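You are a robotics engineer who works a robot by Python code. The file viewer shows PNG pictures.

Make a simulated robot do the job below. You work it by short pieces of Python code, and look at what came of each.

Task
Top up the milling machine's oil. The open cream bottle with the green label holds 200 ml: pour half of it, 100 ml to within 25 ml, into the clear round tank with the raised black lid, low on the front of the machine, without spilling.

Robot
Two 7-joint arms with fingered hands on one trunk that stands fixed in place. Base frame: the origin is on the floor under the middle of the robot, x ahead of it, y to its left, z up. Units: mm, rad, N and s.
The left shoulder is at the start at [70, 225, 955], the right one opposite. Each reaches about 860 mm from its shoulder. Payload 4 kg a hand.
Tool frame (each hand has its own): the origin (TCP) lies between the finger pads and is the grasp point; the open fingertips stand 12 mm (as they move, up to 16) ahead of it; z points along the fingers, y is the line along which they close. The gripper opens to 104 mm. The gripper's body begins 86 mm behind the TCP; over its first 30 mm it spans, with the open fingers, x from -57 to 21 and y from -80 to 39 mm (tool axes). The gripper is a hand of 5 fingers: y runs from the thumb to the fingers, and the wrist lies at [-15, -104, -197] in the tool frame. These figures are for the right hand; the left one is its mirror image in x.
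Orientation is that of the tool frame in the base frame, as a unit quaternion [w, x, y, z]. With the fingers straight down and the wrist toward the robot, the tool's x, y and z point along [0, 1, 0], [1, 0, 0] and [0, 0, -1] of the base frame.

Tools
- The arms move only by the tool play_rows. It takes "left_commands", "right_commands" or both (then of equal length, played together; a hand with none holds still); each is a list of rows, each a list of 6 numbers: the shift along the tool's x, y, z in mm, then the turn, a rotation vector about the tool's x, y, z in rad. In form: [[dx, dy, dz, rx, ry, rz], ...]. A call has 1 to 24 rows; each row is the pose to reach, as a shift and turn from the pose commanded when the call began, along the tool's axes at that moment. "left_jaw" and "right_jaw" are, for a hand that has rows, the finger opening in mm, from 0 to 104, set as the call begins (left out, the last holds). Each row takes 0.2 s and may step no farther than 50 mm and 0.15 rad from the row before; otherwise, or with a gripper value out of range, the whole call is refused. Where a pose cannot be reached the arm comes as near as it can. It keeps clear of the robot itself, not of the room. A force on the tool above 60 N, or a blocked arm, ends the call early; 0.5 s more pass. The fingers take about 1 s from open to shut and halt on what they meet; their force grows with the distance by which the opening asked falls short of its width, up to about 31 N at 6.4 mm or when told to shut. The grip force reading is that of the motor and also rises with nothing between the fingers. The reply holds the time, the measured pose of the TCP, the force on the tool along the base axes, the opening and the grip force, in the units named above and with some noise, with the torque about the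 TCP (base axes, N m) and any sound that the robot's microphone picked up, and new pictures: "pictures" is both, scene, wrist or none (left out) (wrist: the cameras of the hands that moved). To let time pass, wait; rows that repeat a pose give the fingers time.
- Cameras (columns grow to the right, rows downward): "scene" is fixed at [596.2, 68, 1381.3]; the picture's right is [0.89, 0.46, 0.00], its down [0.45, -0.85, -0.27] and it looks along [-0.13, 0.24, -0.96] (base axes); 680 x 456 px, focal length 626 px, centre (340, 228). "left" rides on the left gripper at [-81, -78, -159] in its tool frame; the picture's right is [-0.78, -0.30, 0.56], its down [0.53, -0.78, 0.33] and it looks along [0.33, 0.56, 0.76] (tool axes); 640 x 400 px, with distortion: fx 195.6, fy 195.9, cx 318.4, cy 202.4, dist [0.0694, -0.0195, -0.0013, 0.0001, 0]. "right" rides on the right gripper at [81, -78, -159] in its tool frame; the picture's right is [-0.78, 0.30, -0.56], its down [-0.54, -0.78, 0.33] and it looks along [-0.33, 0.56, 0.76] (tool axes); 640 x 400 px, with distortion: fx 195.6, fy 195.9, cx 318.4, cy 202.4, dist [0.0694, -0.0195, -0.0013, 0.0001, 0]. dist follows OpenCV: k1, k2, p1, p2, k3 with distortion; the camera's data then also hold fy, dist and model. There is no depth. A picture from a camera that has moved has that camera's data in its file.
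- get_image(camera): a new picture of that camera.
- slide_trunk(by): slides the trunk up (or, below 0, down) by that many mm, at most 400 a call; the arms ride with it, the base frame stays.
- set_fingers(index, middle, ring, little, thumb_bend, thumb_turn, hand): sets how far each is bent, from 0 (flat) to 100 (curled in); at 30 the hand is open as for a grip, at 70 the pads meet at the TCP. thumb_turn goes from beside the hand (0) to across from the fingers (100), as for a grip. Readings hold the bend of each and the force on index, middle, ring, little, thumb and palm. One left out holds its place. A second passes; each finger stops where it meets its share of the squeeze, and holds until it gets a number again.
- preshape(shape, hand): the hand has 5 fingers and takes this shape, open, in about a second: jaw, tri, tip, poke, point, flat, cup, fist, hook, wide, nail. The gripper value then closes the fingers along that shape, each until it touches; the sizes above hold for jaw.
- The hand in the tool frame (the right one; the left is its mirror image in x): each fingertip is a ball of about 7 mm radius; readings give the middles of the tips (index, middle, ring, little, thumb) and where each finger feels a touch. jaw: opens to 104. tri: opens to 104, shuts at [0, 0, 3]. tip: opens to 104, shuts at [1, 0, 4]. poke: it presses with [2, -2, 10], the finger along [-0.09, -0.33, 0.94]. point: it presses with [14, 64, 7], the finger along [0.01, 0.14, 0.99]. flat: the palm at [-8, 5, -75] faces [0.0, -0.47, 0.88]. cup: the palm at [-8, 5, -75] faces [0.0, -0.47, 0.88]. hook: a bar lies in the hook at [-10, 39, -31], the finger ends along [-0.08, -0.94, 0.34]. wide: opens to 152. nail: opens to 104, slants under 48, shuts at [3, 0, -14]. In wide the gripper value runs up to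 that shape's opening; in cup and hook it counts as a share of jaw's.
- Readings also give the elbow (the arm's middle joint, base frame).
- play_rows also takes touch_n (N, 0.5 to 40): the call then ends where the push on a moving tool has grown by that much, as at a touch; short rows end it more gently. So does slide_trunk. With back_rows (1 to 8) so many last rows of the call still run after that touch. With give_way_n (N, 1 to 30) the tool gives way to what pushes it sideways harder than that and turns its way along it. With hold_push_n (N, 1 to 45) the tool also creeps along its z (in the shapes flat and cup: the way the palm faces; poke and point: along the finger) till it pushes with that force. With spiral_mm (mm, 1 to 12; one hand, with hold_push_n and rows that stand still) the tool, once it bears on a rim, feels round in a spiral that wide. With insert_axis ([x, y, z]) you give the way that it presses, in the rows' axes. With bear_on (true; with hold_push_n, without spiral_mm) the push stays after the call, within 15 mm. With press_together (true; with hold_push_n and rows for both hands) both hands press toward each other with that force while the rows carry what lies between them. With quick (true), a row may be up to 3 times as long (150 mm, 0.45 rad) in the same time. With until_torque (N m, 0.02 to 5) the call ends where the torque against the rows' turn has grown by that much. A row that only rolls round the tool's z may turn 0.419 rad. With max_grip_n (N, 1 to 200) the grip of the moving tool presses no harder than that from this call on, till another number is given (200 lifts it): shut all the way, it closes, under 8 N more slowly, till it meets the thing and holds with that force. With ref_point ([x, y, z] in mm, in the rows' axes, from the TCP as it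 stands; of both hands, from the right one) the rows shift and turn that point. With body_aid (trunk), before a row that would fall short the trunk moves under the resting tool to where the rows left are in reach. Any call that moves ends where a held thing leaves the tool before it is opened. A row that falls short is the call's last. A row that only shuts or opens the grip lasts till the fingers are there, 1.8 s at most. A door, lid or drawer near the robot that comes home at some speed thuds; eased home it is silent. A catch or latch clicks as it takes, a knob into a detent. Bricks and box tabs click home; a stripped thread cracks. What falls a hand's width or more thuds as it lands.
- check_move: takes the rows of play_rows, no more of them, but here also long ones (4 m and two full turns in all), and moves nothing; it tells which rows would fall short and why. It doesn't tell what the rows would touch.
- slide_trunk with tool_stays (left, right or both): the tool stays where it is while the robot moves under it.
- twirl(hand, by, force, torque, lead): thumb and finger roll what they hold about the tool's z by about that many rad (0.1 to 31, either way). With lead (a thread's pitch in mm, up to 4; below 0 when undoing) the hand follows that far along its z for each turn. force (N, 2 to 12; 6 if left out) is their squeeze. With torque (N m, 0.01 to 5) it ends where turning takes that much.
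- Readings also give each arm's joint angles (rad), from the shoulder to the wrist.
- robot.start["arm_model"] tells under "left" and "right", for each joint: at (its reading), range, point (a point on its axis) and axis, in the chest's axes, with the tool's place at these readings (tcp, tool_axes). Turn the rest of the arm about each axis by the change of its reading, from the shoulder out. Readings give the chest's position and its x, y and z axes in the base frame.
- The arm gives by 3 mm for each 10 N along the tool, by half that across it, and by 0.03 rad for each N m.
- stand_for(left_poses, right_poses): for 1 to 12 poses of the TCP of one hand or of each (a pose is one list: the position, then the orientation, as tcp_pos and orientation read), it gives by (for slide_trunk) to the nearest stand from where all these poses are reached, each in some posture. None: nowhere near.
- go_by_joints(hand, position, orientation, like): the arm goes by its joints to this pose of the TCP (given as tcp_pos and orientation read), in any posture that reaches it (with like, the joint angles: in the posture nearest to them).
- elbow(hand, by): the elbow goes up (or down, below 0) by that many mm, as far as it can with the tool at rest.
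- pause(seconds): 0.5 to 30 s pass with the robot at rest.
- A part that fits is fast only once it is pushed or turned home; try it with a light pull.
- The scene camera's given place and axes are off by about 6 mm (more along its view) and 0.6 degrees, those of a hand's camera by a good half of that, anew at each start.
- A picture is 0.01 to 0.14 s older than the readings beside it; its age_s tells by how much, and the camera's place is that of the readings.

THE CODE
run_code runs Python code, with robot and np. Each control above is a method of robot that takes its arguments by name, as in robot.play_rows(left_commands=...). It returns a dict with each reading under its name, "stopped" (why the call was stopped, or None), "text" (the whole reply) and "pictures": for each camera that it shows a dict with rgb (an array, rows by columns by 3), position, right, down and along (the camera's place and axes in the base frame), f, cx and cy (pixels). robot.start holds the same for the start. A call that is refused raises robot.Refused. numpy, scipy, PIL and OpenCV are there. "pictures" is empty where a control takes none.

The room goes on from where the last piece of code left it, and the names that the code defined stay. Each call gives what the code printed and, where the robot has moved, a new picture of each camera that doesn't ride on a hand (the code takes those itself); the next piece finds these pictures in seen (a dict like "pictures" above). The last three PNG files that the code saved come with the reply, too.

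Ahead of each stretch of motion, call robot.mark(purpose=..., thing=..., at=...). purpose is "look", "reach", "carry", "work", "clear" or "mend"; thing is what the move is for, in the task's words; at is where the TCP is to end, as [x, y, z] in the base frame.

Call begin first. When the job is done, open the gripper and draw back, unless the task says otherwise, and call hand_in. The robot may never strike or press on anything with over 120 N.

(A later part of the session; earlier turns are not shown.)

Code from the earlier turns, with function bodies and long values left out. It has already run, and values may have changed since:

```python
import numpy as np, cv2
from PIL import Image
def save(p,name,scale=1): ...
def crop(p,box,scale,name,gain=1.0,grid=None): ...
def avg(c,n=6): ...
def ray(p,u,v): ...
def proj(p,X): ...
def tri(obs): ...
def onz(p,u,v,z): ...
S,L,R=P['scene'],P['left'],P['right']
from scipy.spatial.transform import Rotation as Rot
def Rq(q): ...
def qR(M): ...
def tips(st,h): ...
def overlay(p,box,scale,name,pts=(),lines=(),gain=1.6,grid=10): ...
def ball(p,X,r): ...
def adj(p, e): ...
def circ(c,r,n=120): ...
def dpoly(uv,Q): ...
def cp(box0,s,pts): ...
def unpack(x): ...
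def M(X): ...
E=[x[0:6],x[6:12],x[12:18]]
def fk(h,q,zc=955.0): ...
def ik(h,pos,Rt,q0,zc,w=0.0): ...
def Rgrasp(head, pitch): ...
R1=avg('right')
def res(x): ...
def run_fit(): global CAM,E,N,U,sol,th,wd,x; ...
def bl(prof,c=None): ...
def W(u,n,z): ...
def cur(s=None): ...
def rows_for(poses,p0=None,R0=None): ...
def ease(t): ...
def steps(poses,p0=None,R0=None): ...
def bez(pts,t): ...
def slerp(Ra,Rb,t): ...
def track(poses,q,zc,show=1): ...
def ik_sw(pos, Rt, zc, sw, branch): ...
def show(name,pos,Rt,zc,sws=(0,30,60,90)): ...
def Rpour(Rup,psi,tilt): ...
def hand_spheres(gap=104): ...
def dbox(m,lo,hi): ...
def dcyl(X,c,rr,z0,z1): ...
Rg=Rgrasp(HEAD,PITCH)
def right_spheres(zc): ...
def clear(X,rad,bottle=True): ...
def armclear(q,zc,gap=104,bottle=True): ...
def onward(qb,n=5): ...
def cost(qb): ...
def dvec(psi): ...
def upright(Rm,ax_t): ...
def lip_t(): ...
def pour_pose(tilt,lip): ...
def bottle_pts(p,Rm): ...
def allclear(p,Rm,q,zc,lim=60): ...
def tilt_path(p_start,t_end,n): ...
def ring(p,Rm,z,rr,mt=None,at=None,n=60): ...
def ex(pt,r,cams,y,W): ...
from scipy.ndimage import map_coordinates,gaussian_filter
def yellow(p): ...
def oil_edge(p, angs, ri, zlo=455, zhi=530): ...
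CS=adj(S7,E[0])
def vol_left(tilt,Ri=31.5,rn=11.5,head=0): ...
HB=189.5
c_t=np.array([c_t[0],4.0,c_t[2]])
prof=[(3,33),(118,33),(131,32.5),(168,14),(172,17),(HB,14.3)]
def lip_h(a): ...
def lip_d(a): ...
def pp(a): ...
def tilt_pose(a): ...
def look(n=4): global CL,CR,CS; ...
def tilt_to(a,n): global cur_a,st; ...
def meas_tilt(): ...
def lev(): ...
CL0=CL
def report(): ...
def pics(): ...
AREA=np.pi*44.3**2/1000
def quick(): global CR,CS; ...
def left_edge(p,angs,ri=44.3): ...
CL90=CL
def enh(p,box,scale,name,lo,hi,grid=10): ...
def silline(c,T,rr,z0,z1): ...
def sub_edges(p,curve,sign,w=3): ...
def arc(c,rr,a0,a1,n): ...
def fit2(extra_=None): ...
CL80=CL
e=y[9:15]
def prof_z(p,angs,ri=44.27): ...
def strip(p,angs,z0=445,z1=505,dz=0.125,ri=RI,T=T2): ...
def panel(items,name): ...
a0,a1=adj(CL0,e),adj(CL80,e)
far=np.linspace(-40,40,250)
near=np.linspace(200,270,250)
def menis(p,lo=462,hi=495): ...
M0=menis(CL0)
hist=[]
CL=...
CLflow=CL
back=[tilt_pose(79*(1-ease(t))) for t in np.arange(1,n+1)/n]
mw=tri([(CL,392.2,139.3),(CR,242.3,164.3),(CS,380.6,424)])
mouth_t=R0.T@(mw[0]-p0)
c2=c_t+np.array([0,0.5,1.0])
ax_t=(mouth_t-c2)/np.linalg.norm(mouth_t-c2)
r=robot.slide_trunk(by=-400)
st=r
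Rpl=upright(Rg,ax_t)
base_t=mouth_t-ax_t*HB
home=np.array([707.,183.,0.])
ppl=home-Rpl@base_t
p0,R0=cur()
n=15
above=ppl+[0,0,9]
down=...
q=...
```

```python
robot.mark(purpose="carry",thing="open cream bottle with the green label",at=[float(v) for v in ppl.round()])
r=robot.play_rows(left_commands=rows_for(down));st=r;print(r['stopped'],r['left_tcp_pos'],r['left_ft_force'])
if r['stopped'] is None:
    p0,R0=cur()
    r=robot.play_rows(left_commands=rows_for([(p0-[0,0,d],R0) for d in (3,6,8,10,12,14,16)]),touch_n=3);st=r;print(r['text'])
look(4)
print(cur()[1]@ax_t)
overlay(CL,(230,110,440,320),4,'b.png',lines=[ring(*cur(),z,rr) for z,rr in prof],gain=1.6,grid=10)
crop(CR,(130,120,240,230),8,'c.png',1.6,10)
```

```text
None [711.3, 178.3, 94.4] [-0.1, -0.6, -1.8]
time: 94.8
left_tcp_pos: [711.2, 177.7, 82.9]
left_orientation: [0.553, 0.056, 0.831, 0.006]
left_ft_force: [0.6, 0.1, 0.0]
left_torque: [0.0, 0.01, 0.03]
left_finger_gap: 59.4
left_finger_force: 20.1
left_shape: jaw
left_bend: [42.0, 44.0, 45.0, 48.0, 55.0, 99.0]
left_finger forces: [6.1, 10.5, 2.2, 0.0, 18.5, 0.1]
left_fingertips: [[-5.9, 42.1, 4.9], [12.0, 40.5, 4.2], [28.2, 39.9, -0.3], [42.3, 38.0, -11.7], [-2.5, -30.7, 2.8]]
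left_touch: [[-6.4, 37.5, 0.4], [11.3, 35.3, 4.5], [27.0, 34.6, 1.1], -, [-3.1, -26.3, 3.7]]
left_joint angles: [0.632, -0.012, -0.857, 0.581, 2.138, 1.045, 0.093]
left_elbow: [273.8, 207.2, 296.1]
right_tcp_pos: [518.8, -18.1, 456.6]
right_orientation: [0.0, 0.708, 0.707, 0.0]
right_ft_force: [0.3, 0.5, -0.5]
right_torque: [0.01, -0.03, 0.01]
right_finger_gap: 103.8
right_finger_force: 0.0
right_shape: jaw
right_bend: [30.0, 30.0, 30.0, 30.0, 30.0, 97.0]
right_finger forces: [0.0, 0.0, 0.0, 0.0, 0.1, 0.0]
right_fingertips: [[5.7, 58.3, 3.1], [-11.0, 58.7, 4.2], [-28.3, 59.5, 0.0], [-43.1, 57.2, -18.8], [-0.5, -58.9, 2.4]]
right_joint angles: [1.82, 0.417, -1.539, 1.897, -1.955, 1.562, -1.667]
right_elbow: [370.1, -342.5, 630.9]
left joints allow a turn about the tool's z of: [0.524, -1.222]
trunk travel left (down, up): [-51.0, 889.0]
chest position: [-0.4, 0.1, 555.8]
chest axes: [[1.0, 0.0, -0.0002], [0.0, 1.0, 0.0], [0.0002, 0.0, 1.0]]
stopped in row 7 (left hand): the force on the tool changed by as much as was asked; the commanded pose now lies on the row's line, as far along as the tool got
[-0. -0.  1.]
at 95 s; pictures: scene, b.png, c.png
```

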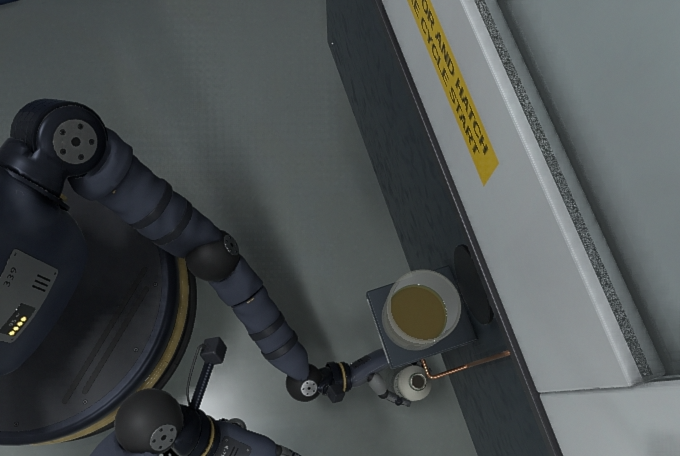

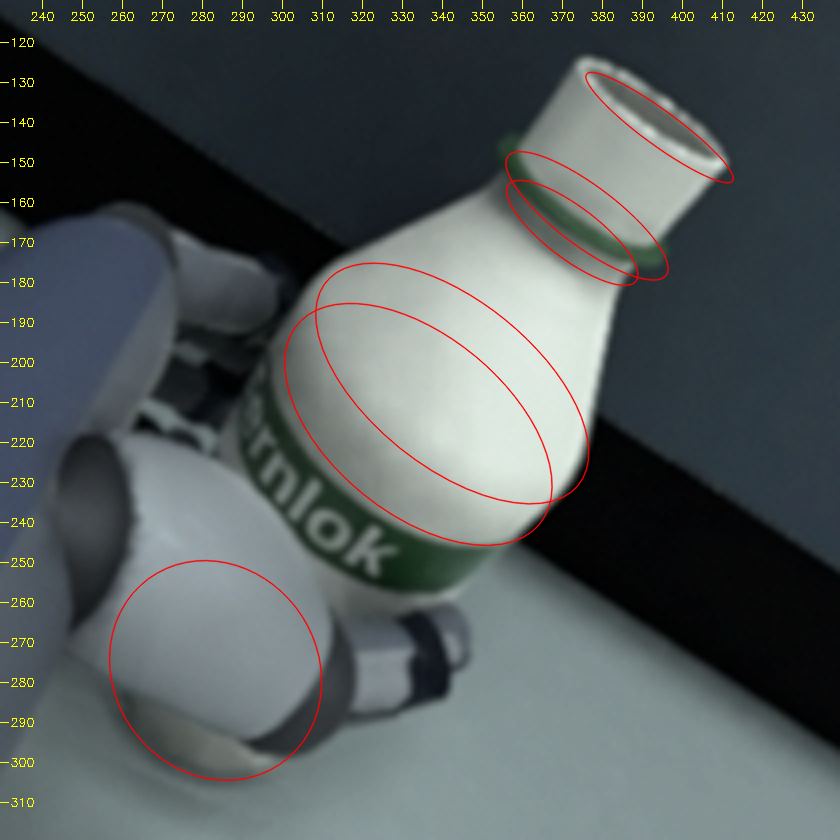

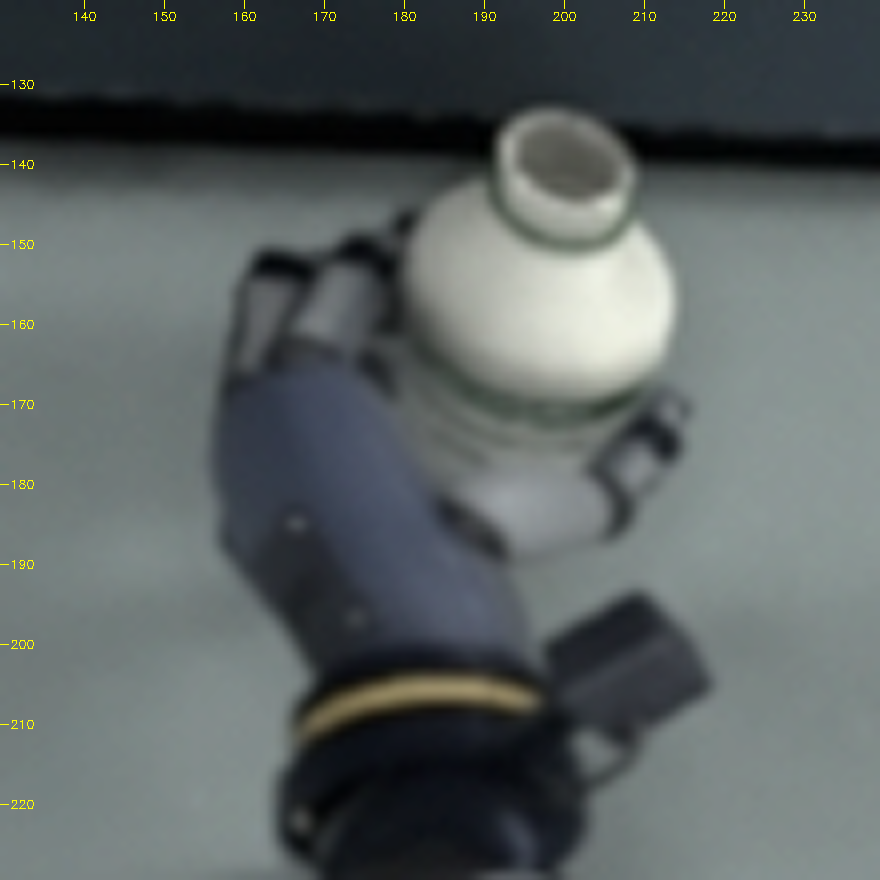

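```python
END=np.array([565,215,165.])
robot.mark(purpose="clear",thing="open cream bottle with the green label",at=[float(v) for v in END])
r=robot.play_rows(left_commands=[[0]*6],left_jaw=100);st=r;print(r['stopped'],r['left_finger_gap'],r['left_finger forces'])
p0,R0=cur();f2=R0[:,2]*[1,1,0];f2/=np.linalg.norm(f2);n=12
Rend=Rot.from_rotvec([0,0,-0.2]).as_matrix()@R0
away=[(bez([p0,p0-f2*70+[0,4,4],p0-f2*115+[0,6,25],END],ease(t)),slerp(R0,Rend,ease(max(0,(t-0.45)/0.55)))) for t in np.arange(1,n+1)/n]
q=np.array(st['left_joint angles']);bx,by=707.,183.;mn=99
for p,Rm in away:
    q,_,_=ik('left',p,Rm,q,556);c=armclear(q,556,100)[1];mn=min(mn,c['bottle'],c['wall'])
c=robot.check_move(left_commands=rows_for(away))['text'];print(mn,c)
if c.startswith('every') and mn>5 and max(r['left_finger forces'])<0.6:
    r=robot.play_rows(left_commands=rows_for(away));st=r;print(r['text'])
look(5)
save(CL,'a.png',2)
im=np.concatenate([cv2.resize(np.clip(p['rgb'][235:425,350:520]*1.6,0,255).astype(np.uint8),None,fx=4,fy=4,interpolation=cv2.INTER_CUBIC) for p in (S,CS)],1);Image.fromarray(im).save('b.png')
im=np.concatenate([cv2.resize(np.clip(p['rgb'][0:230,100:270]*1.6,0,255).astype(np.uint8),None,fx=4,fy=4,interpolation=cv2.INTER_CUBIC) for p in (R1,CR)],1);Image.fromarray(im).save('c.png')
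```

```text
None 95.9 [0.0, 0.1, 0.1, 0.0, 0.0, 0.1]
10.5 every row is in reach
left fingertips at the last pose, as now bent (base frame): [[586.0, 267.0, 174.0], [581.0, 271.0, 158.0], [572.0, 276.0, 145.0], [549.0, 281.0, 137.0], [550.0, 160.0, 161.0]]
time: 99.2
left_tcp_pos: [564.6, 214.9, 167.2]
left_orientation: [0.549, 0.139, 0.823, -0.048]
left_ft_force: [0.3, 0.4, -0.4]
left_torque: [-0.02, -0.01, -0.04]
left_finger_gap: 94.9
left_finger_force: 0.1
left_shape: jaw
left_bend: [32.0, 32.0, 31.0, 31.0, 35.0, 97.0]
left_finger forces: [0.1, 0.1, 0.0, 0.1, 0.0, 0.0]
left_fingertips: [[-6.0, 56.9, 3.3], [11.3, 57.2, 3.4], [27.3, 58.3, -0.8], [42.4, 56.3, -17.3], [0.0, -58.0, 2.5]]
left_joint angles: [0.164, 0.513, -0.812, 1.738, 2.297, 1.194, -0.318]
left_elbow: [130.8, 374.1, 265.6]
right_tcp_pos: [518.8, -18.1, 456.7]
right_orientation: [0.0, 0.708, 0.707, 0.0]
right_ft_force: [0.8, -1.0, 0.4]
right_torque: [-0.01, -0.02, 0.0]
right_finger_gap: 103.8
right_finger_force: 0.0
right_shape: jaw
right_bend: [30.0, 30.0, 30.0, 30.0, 30.0, 97.0]
right_finger forces: [0.0, 0.0, 0.0, 0.1, 0.0, 0.1]
right_fingertips: [[5.7, 58.3, 3.1], [-11.0, 58.7, 4.2], [-28.3, 59.5, 0.0], [-43.1, 57.2, -18.8], [-0.5, -58.9, 2.4]]
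right_joint angles: [1.82, 0.417, -1.539, 1.897, -1.955, 1.562, -1.667]
right_elbow: [370.1, -342.5, 630.9]
left joints allow a turn about the tool's z of: [4.014, -0.873]
trunk travel left (down, up): [-51.0, 889.0]
chest position: [0.4, -0.2, 556.5]
chest axes: [[1.0, 0.0, -0.0001], [0.0, 1.0, 0.0], [0.0001, 0.0, 1.0]]
at 99 s; pictures: scene, a.png, b.png, c.png
```

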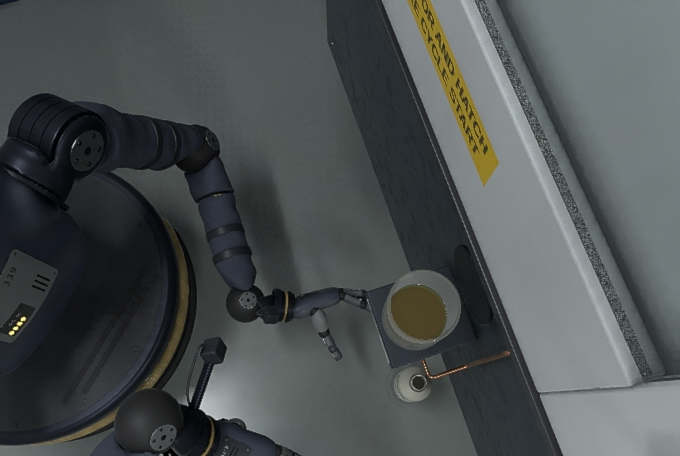

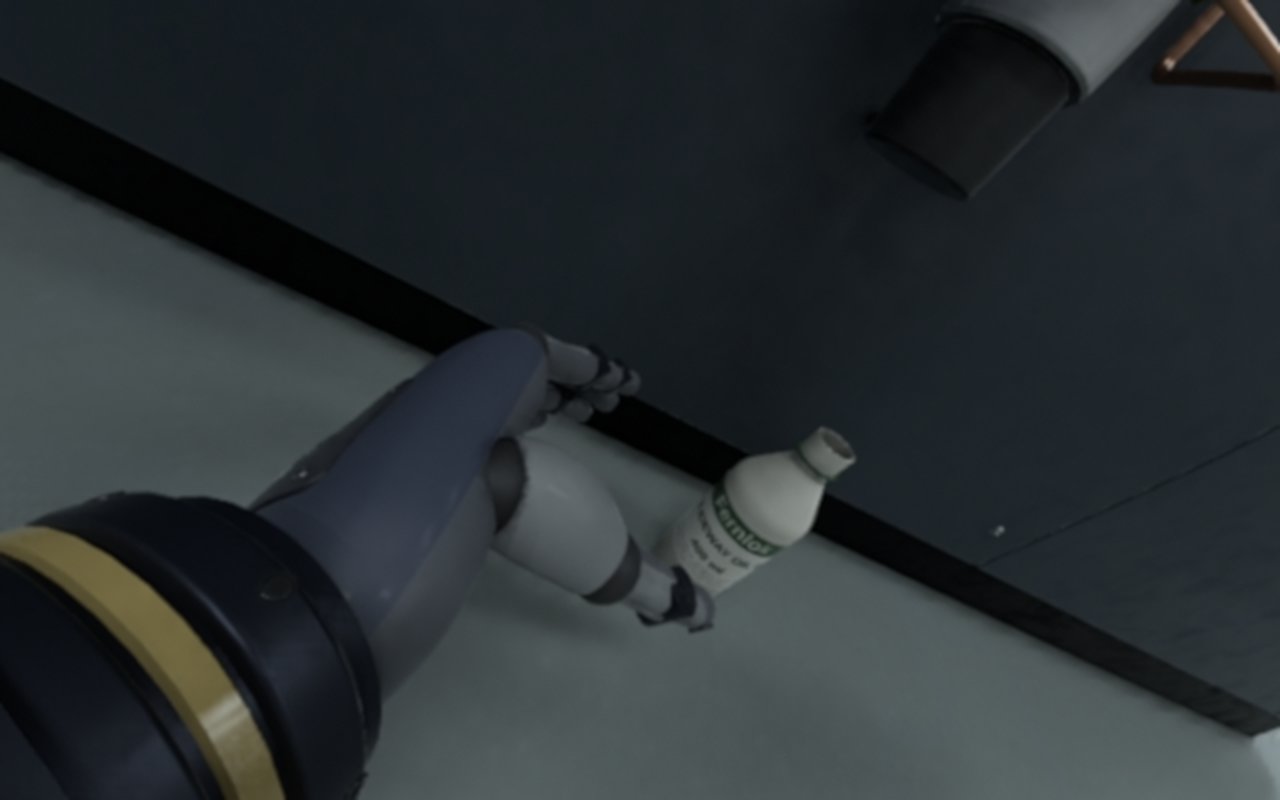

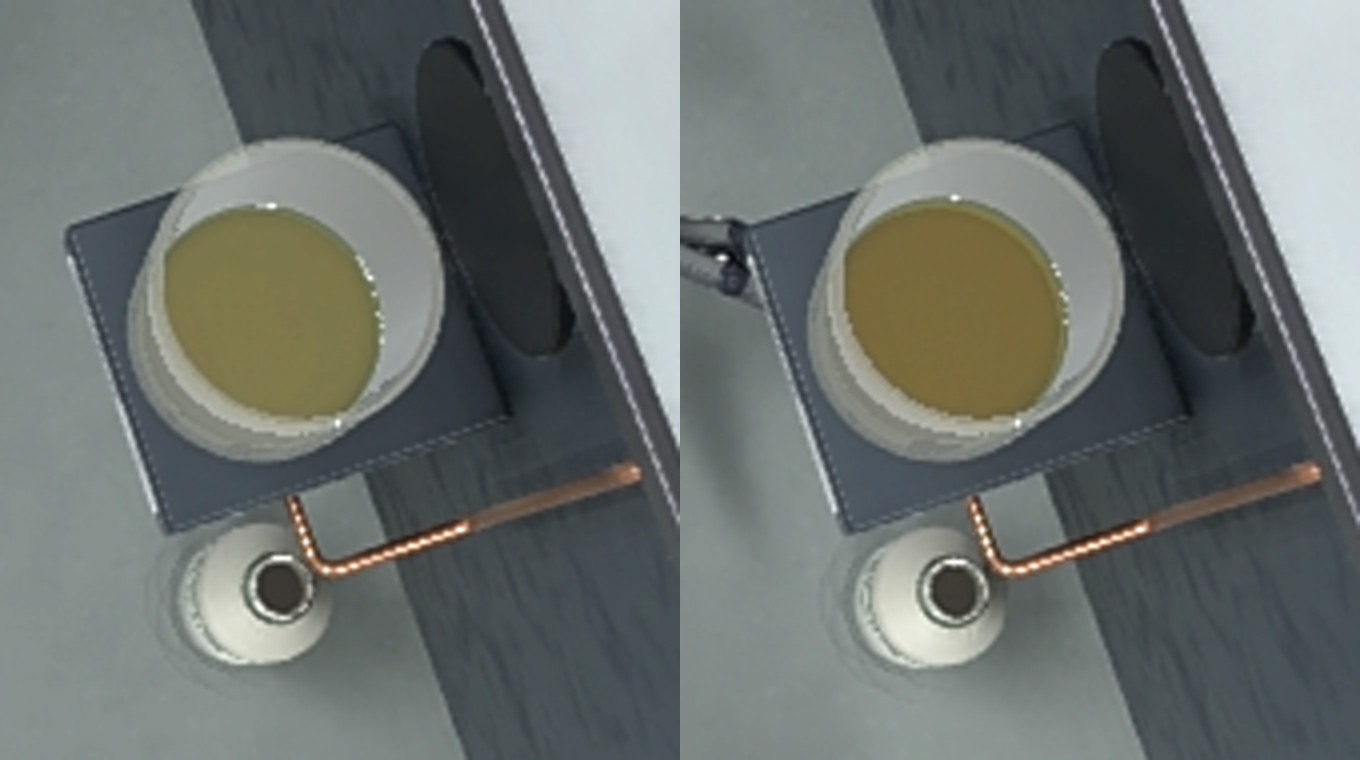

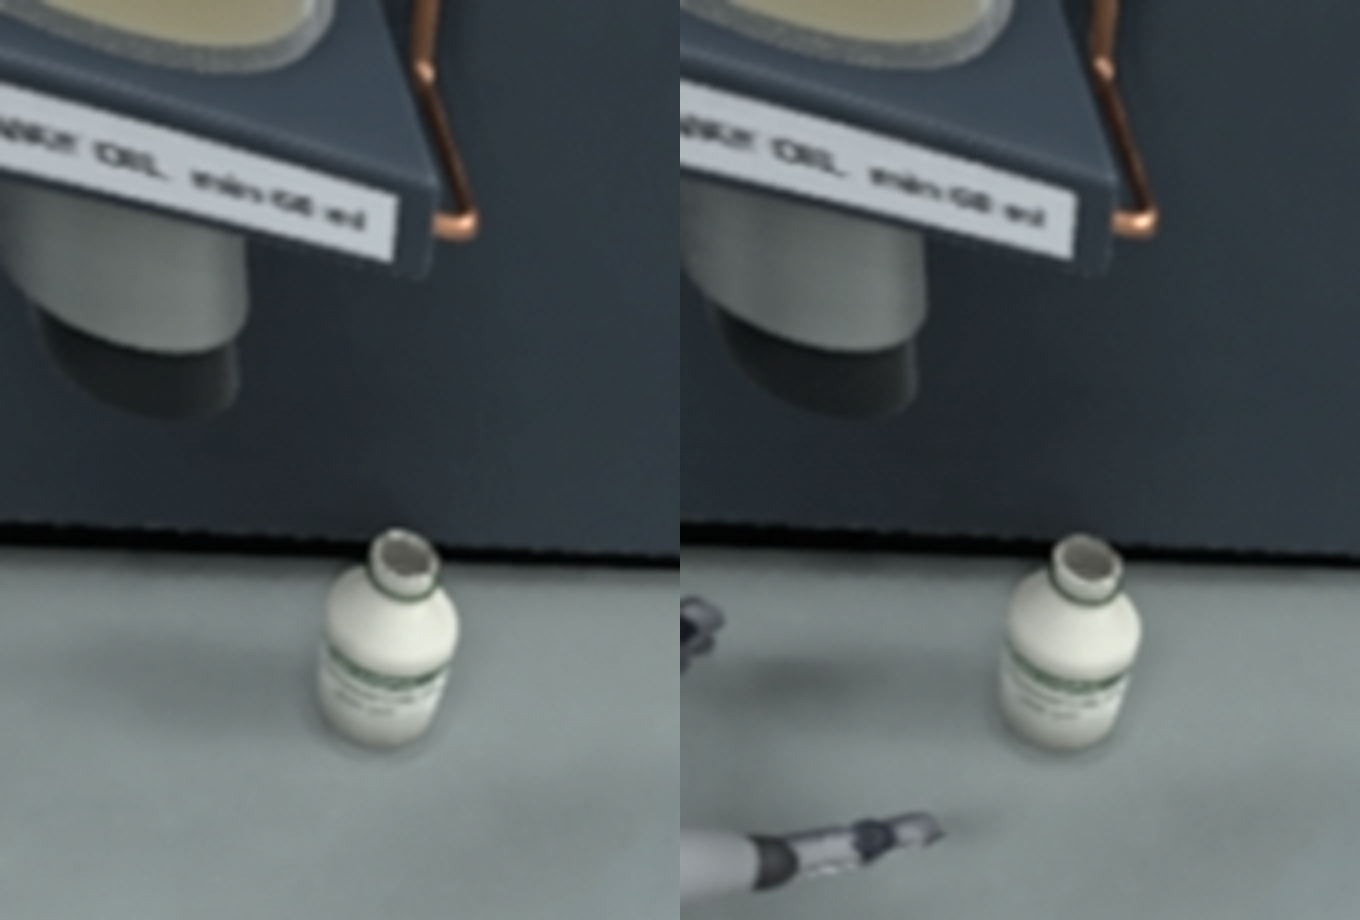

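Request:
hand_in()

```text
Handed in.
```

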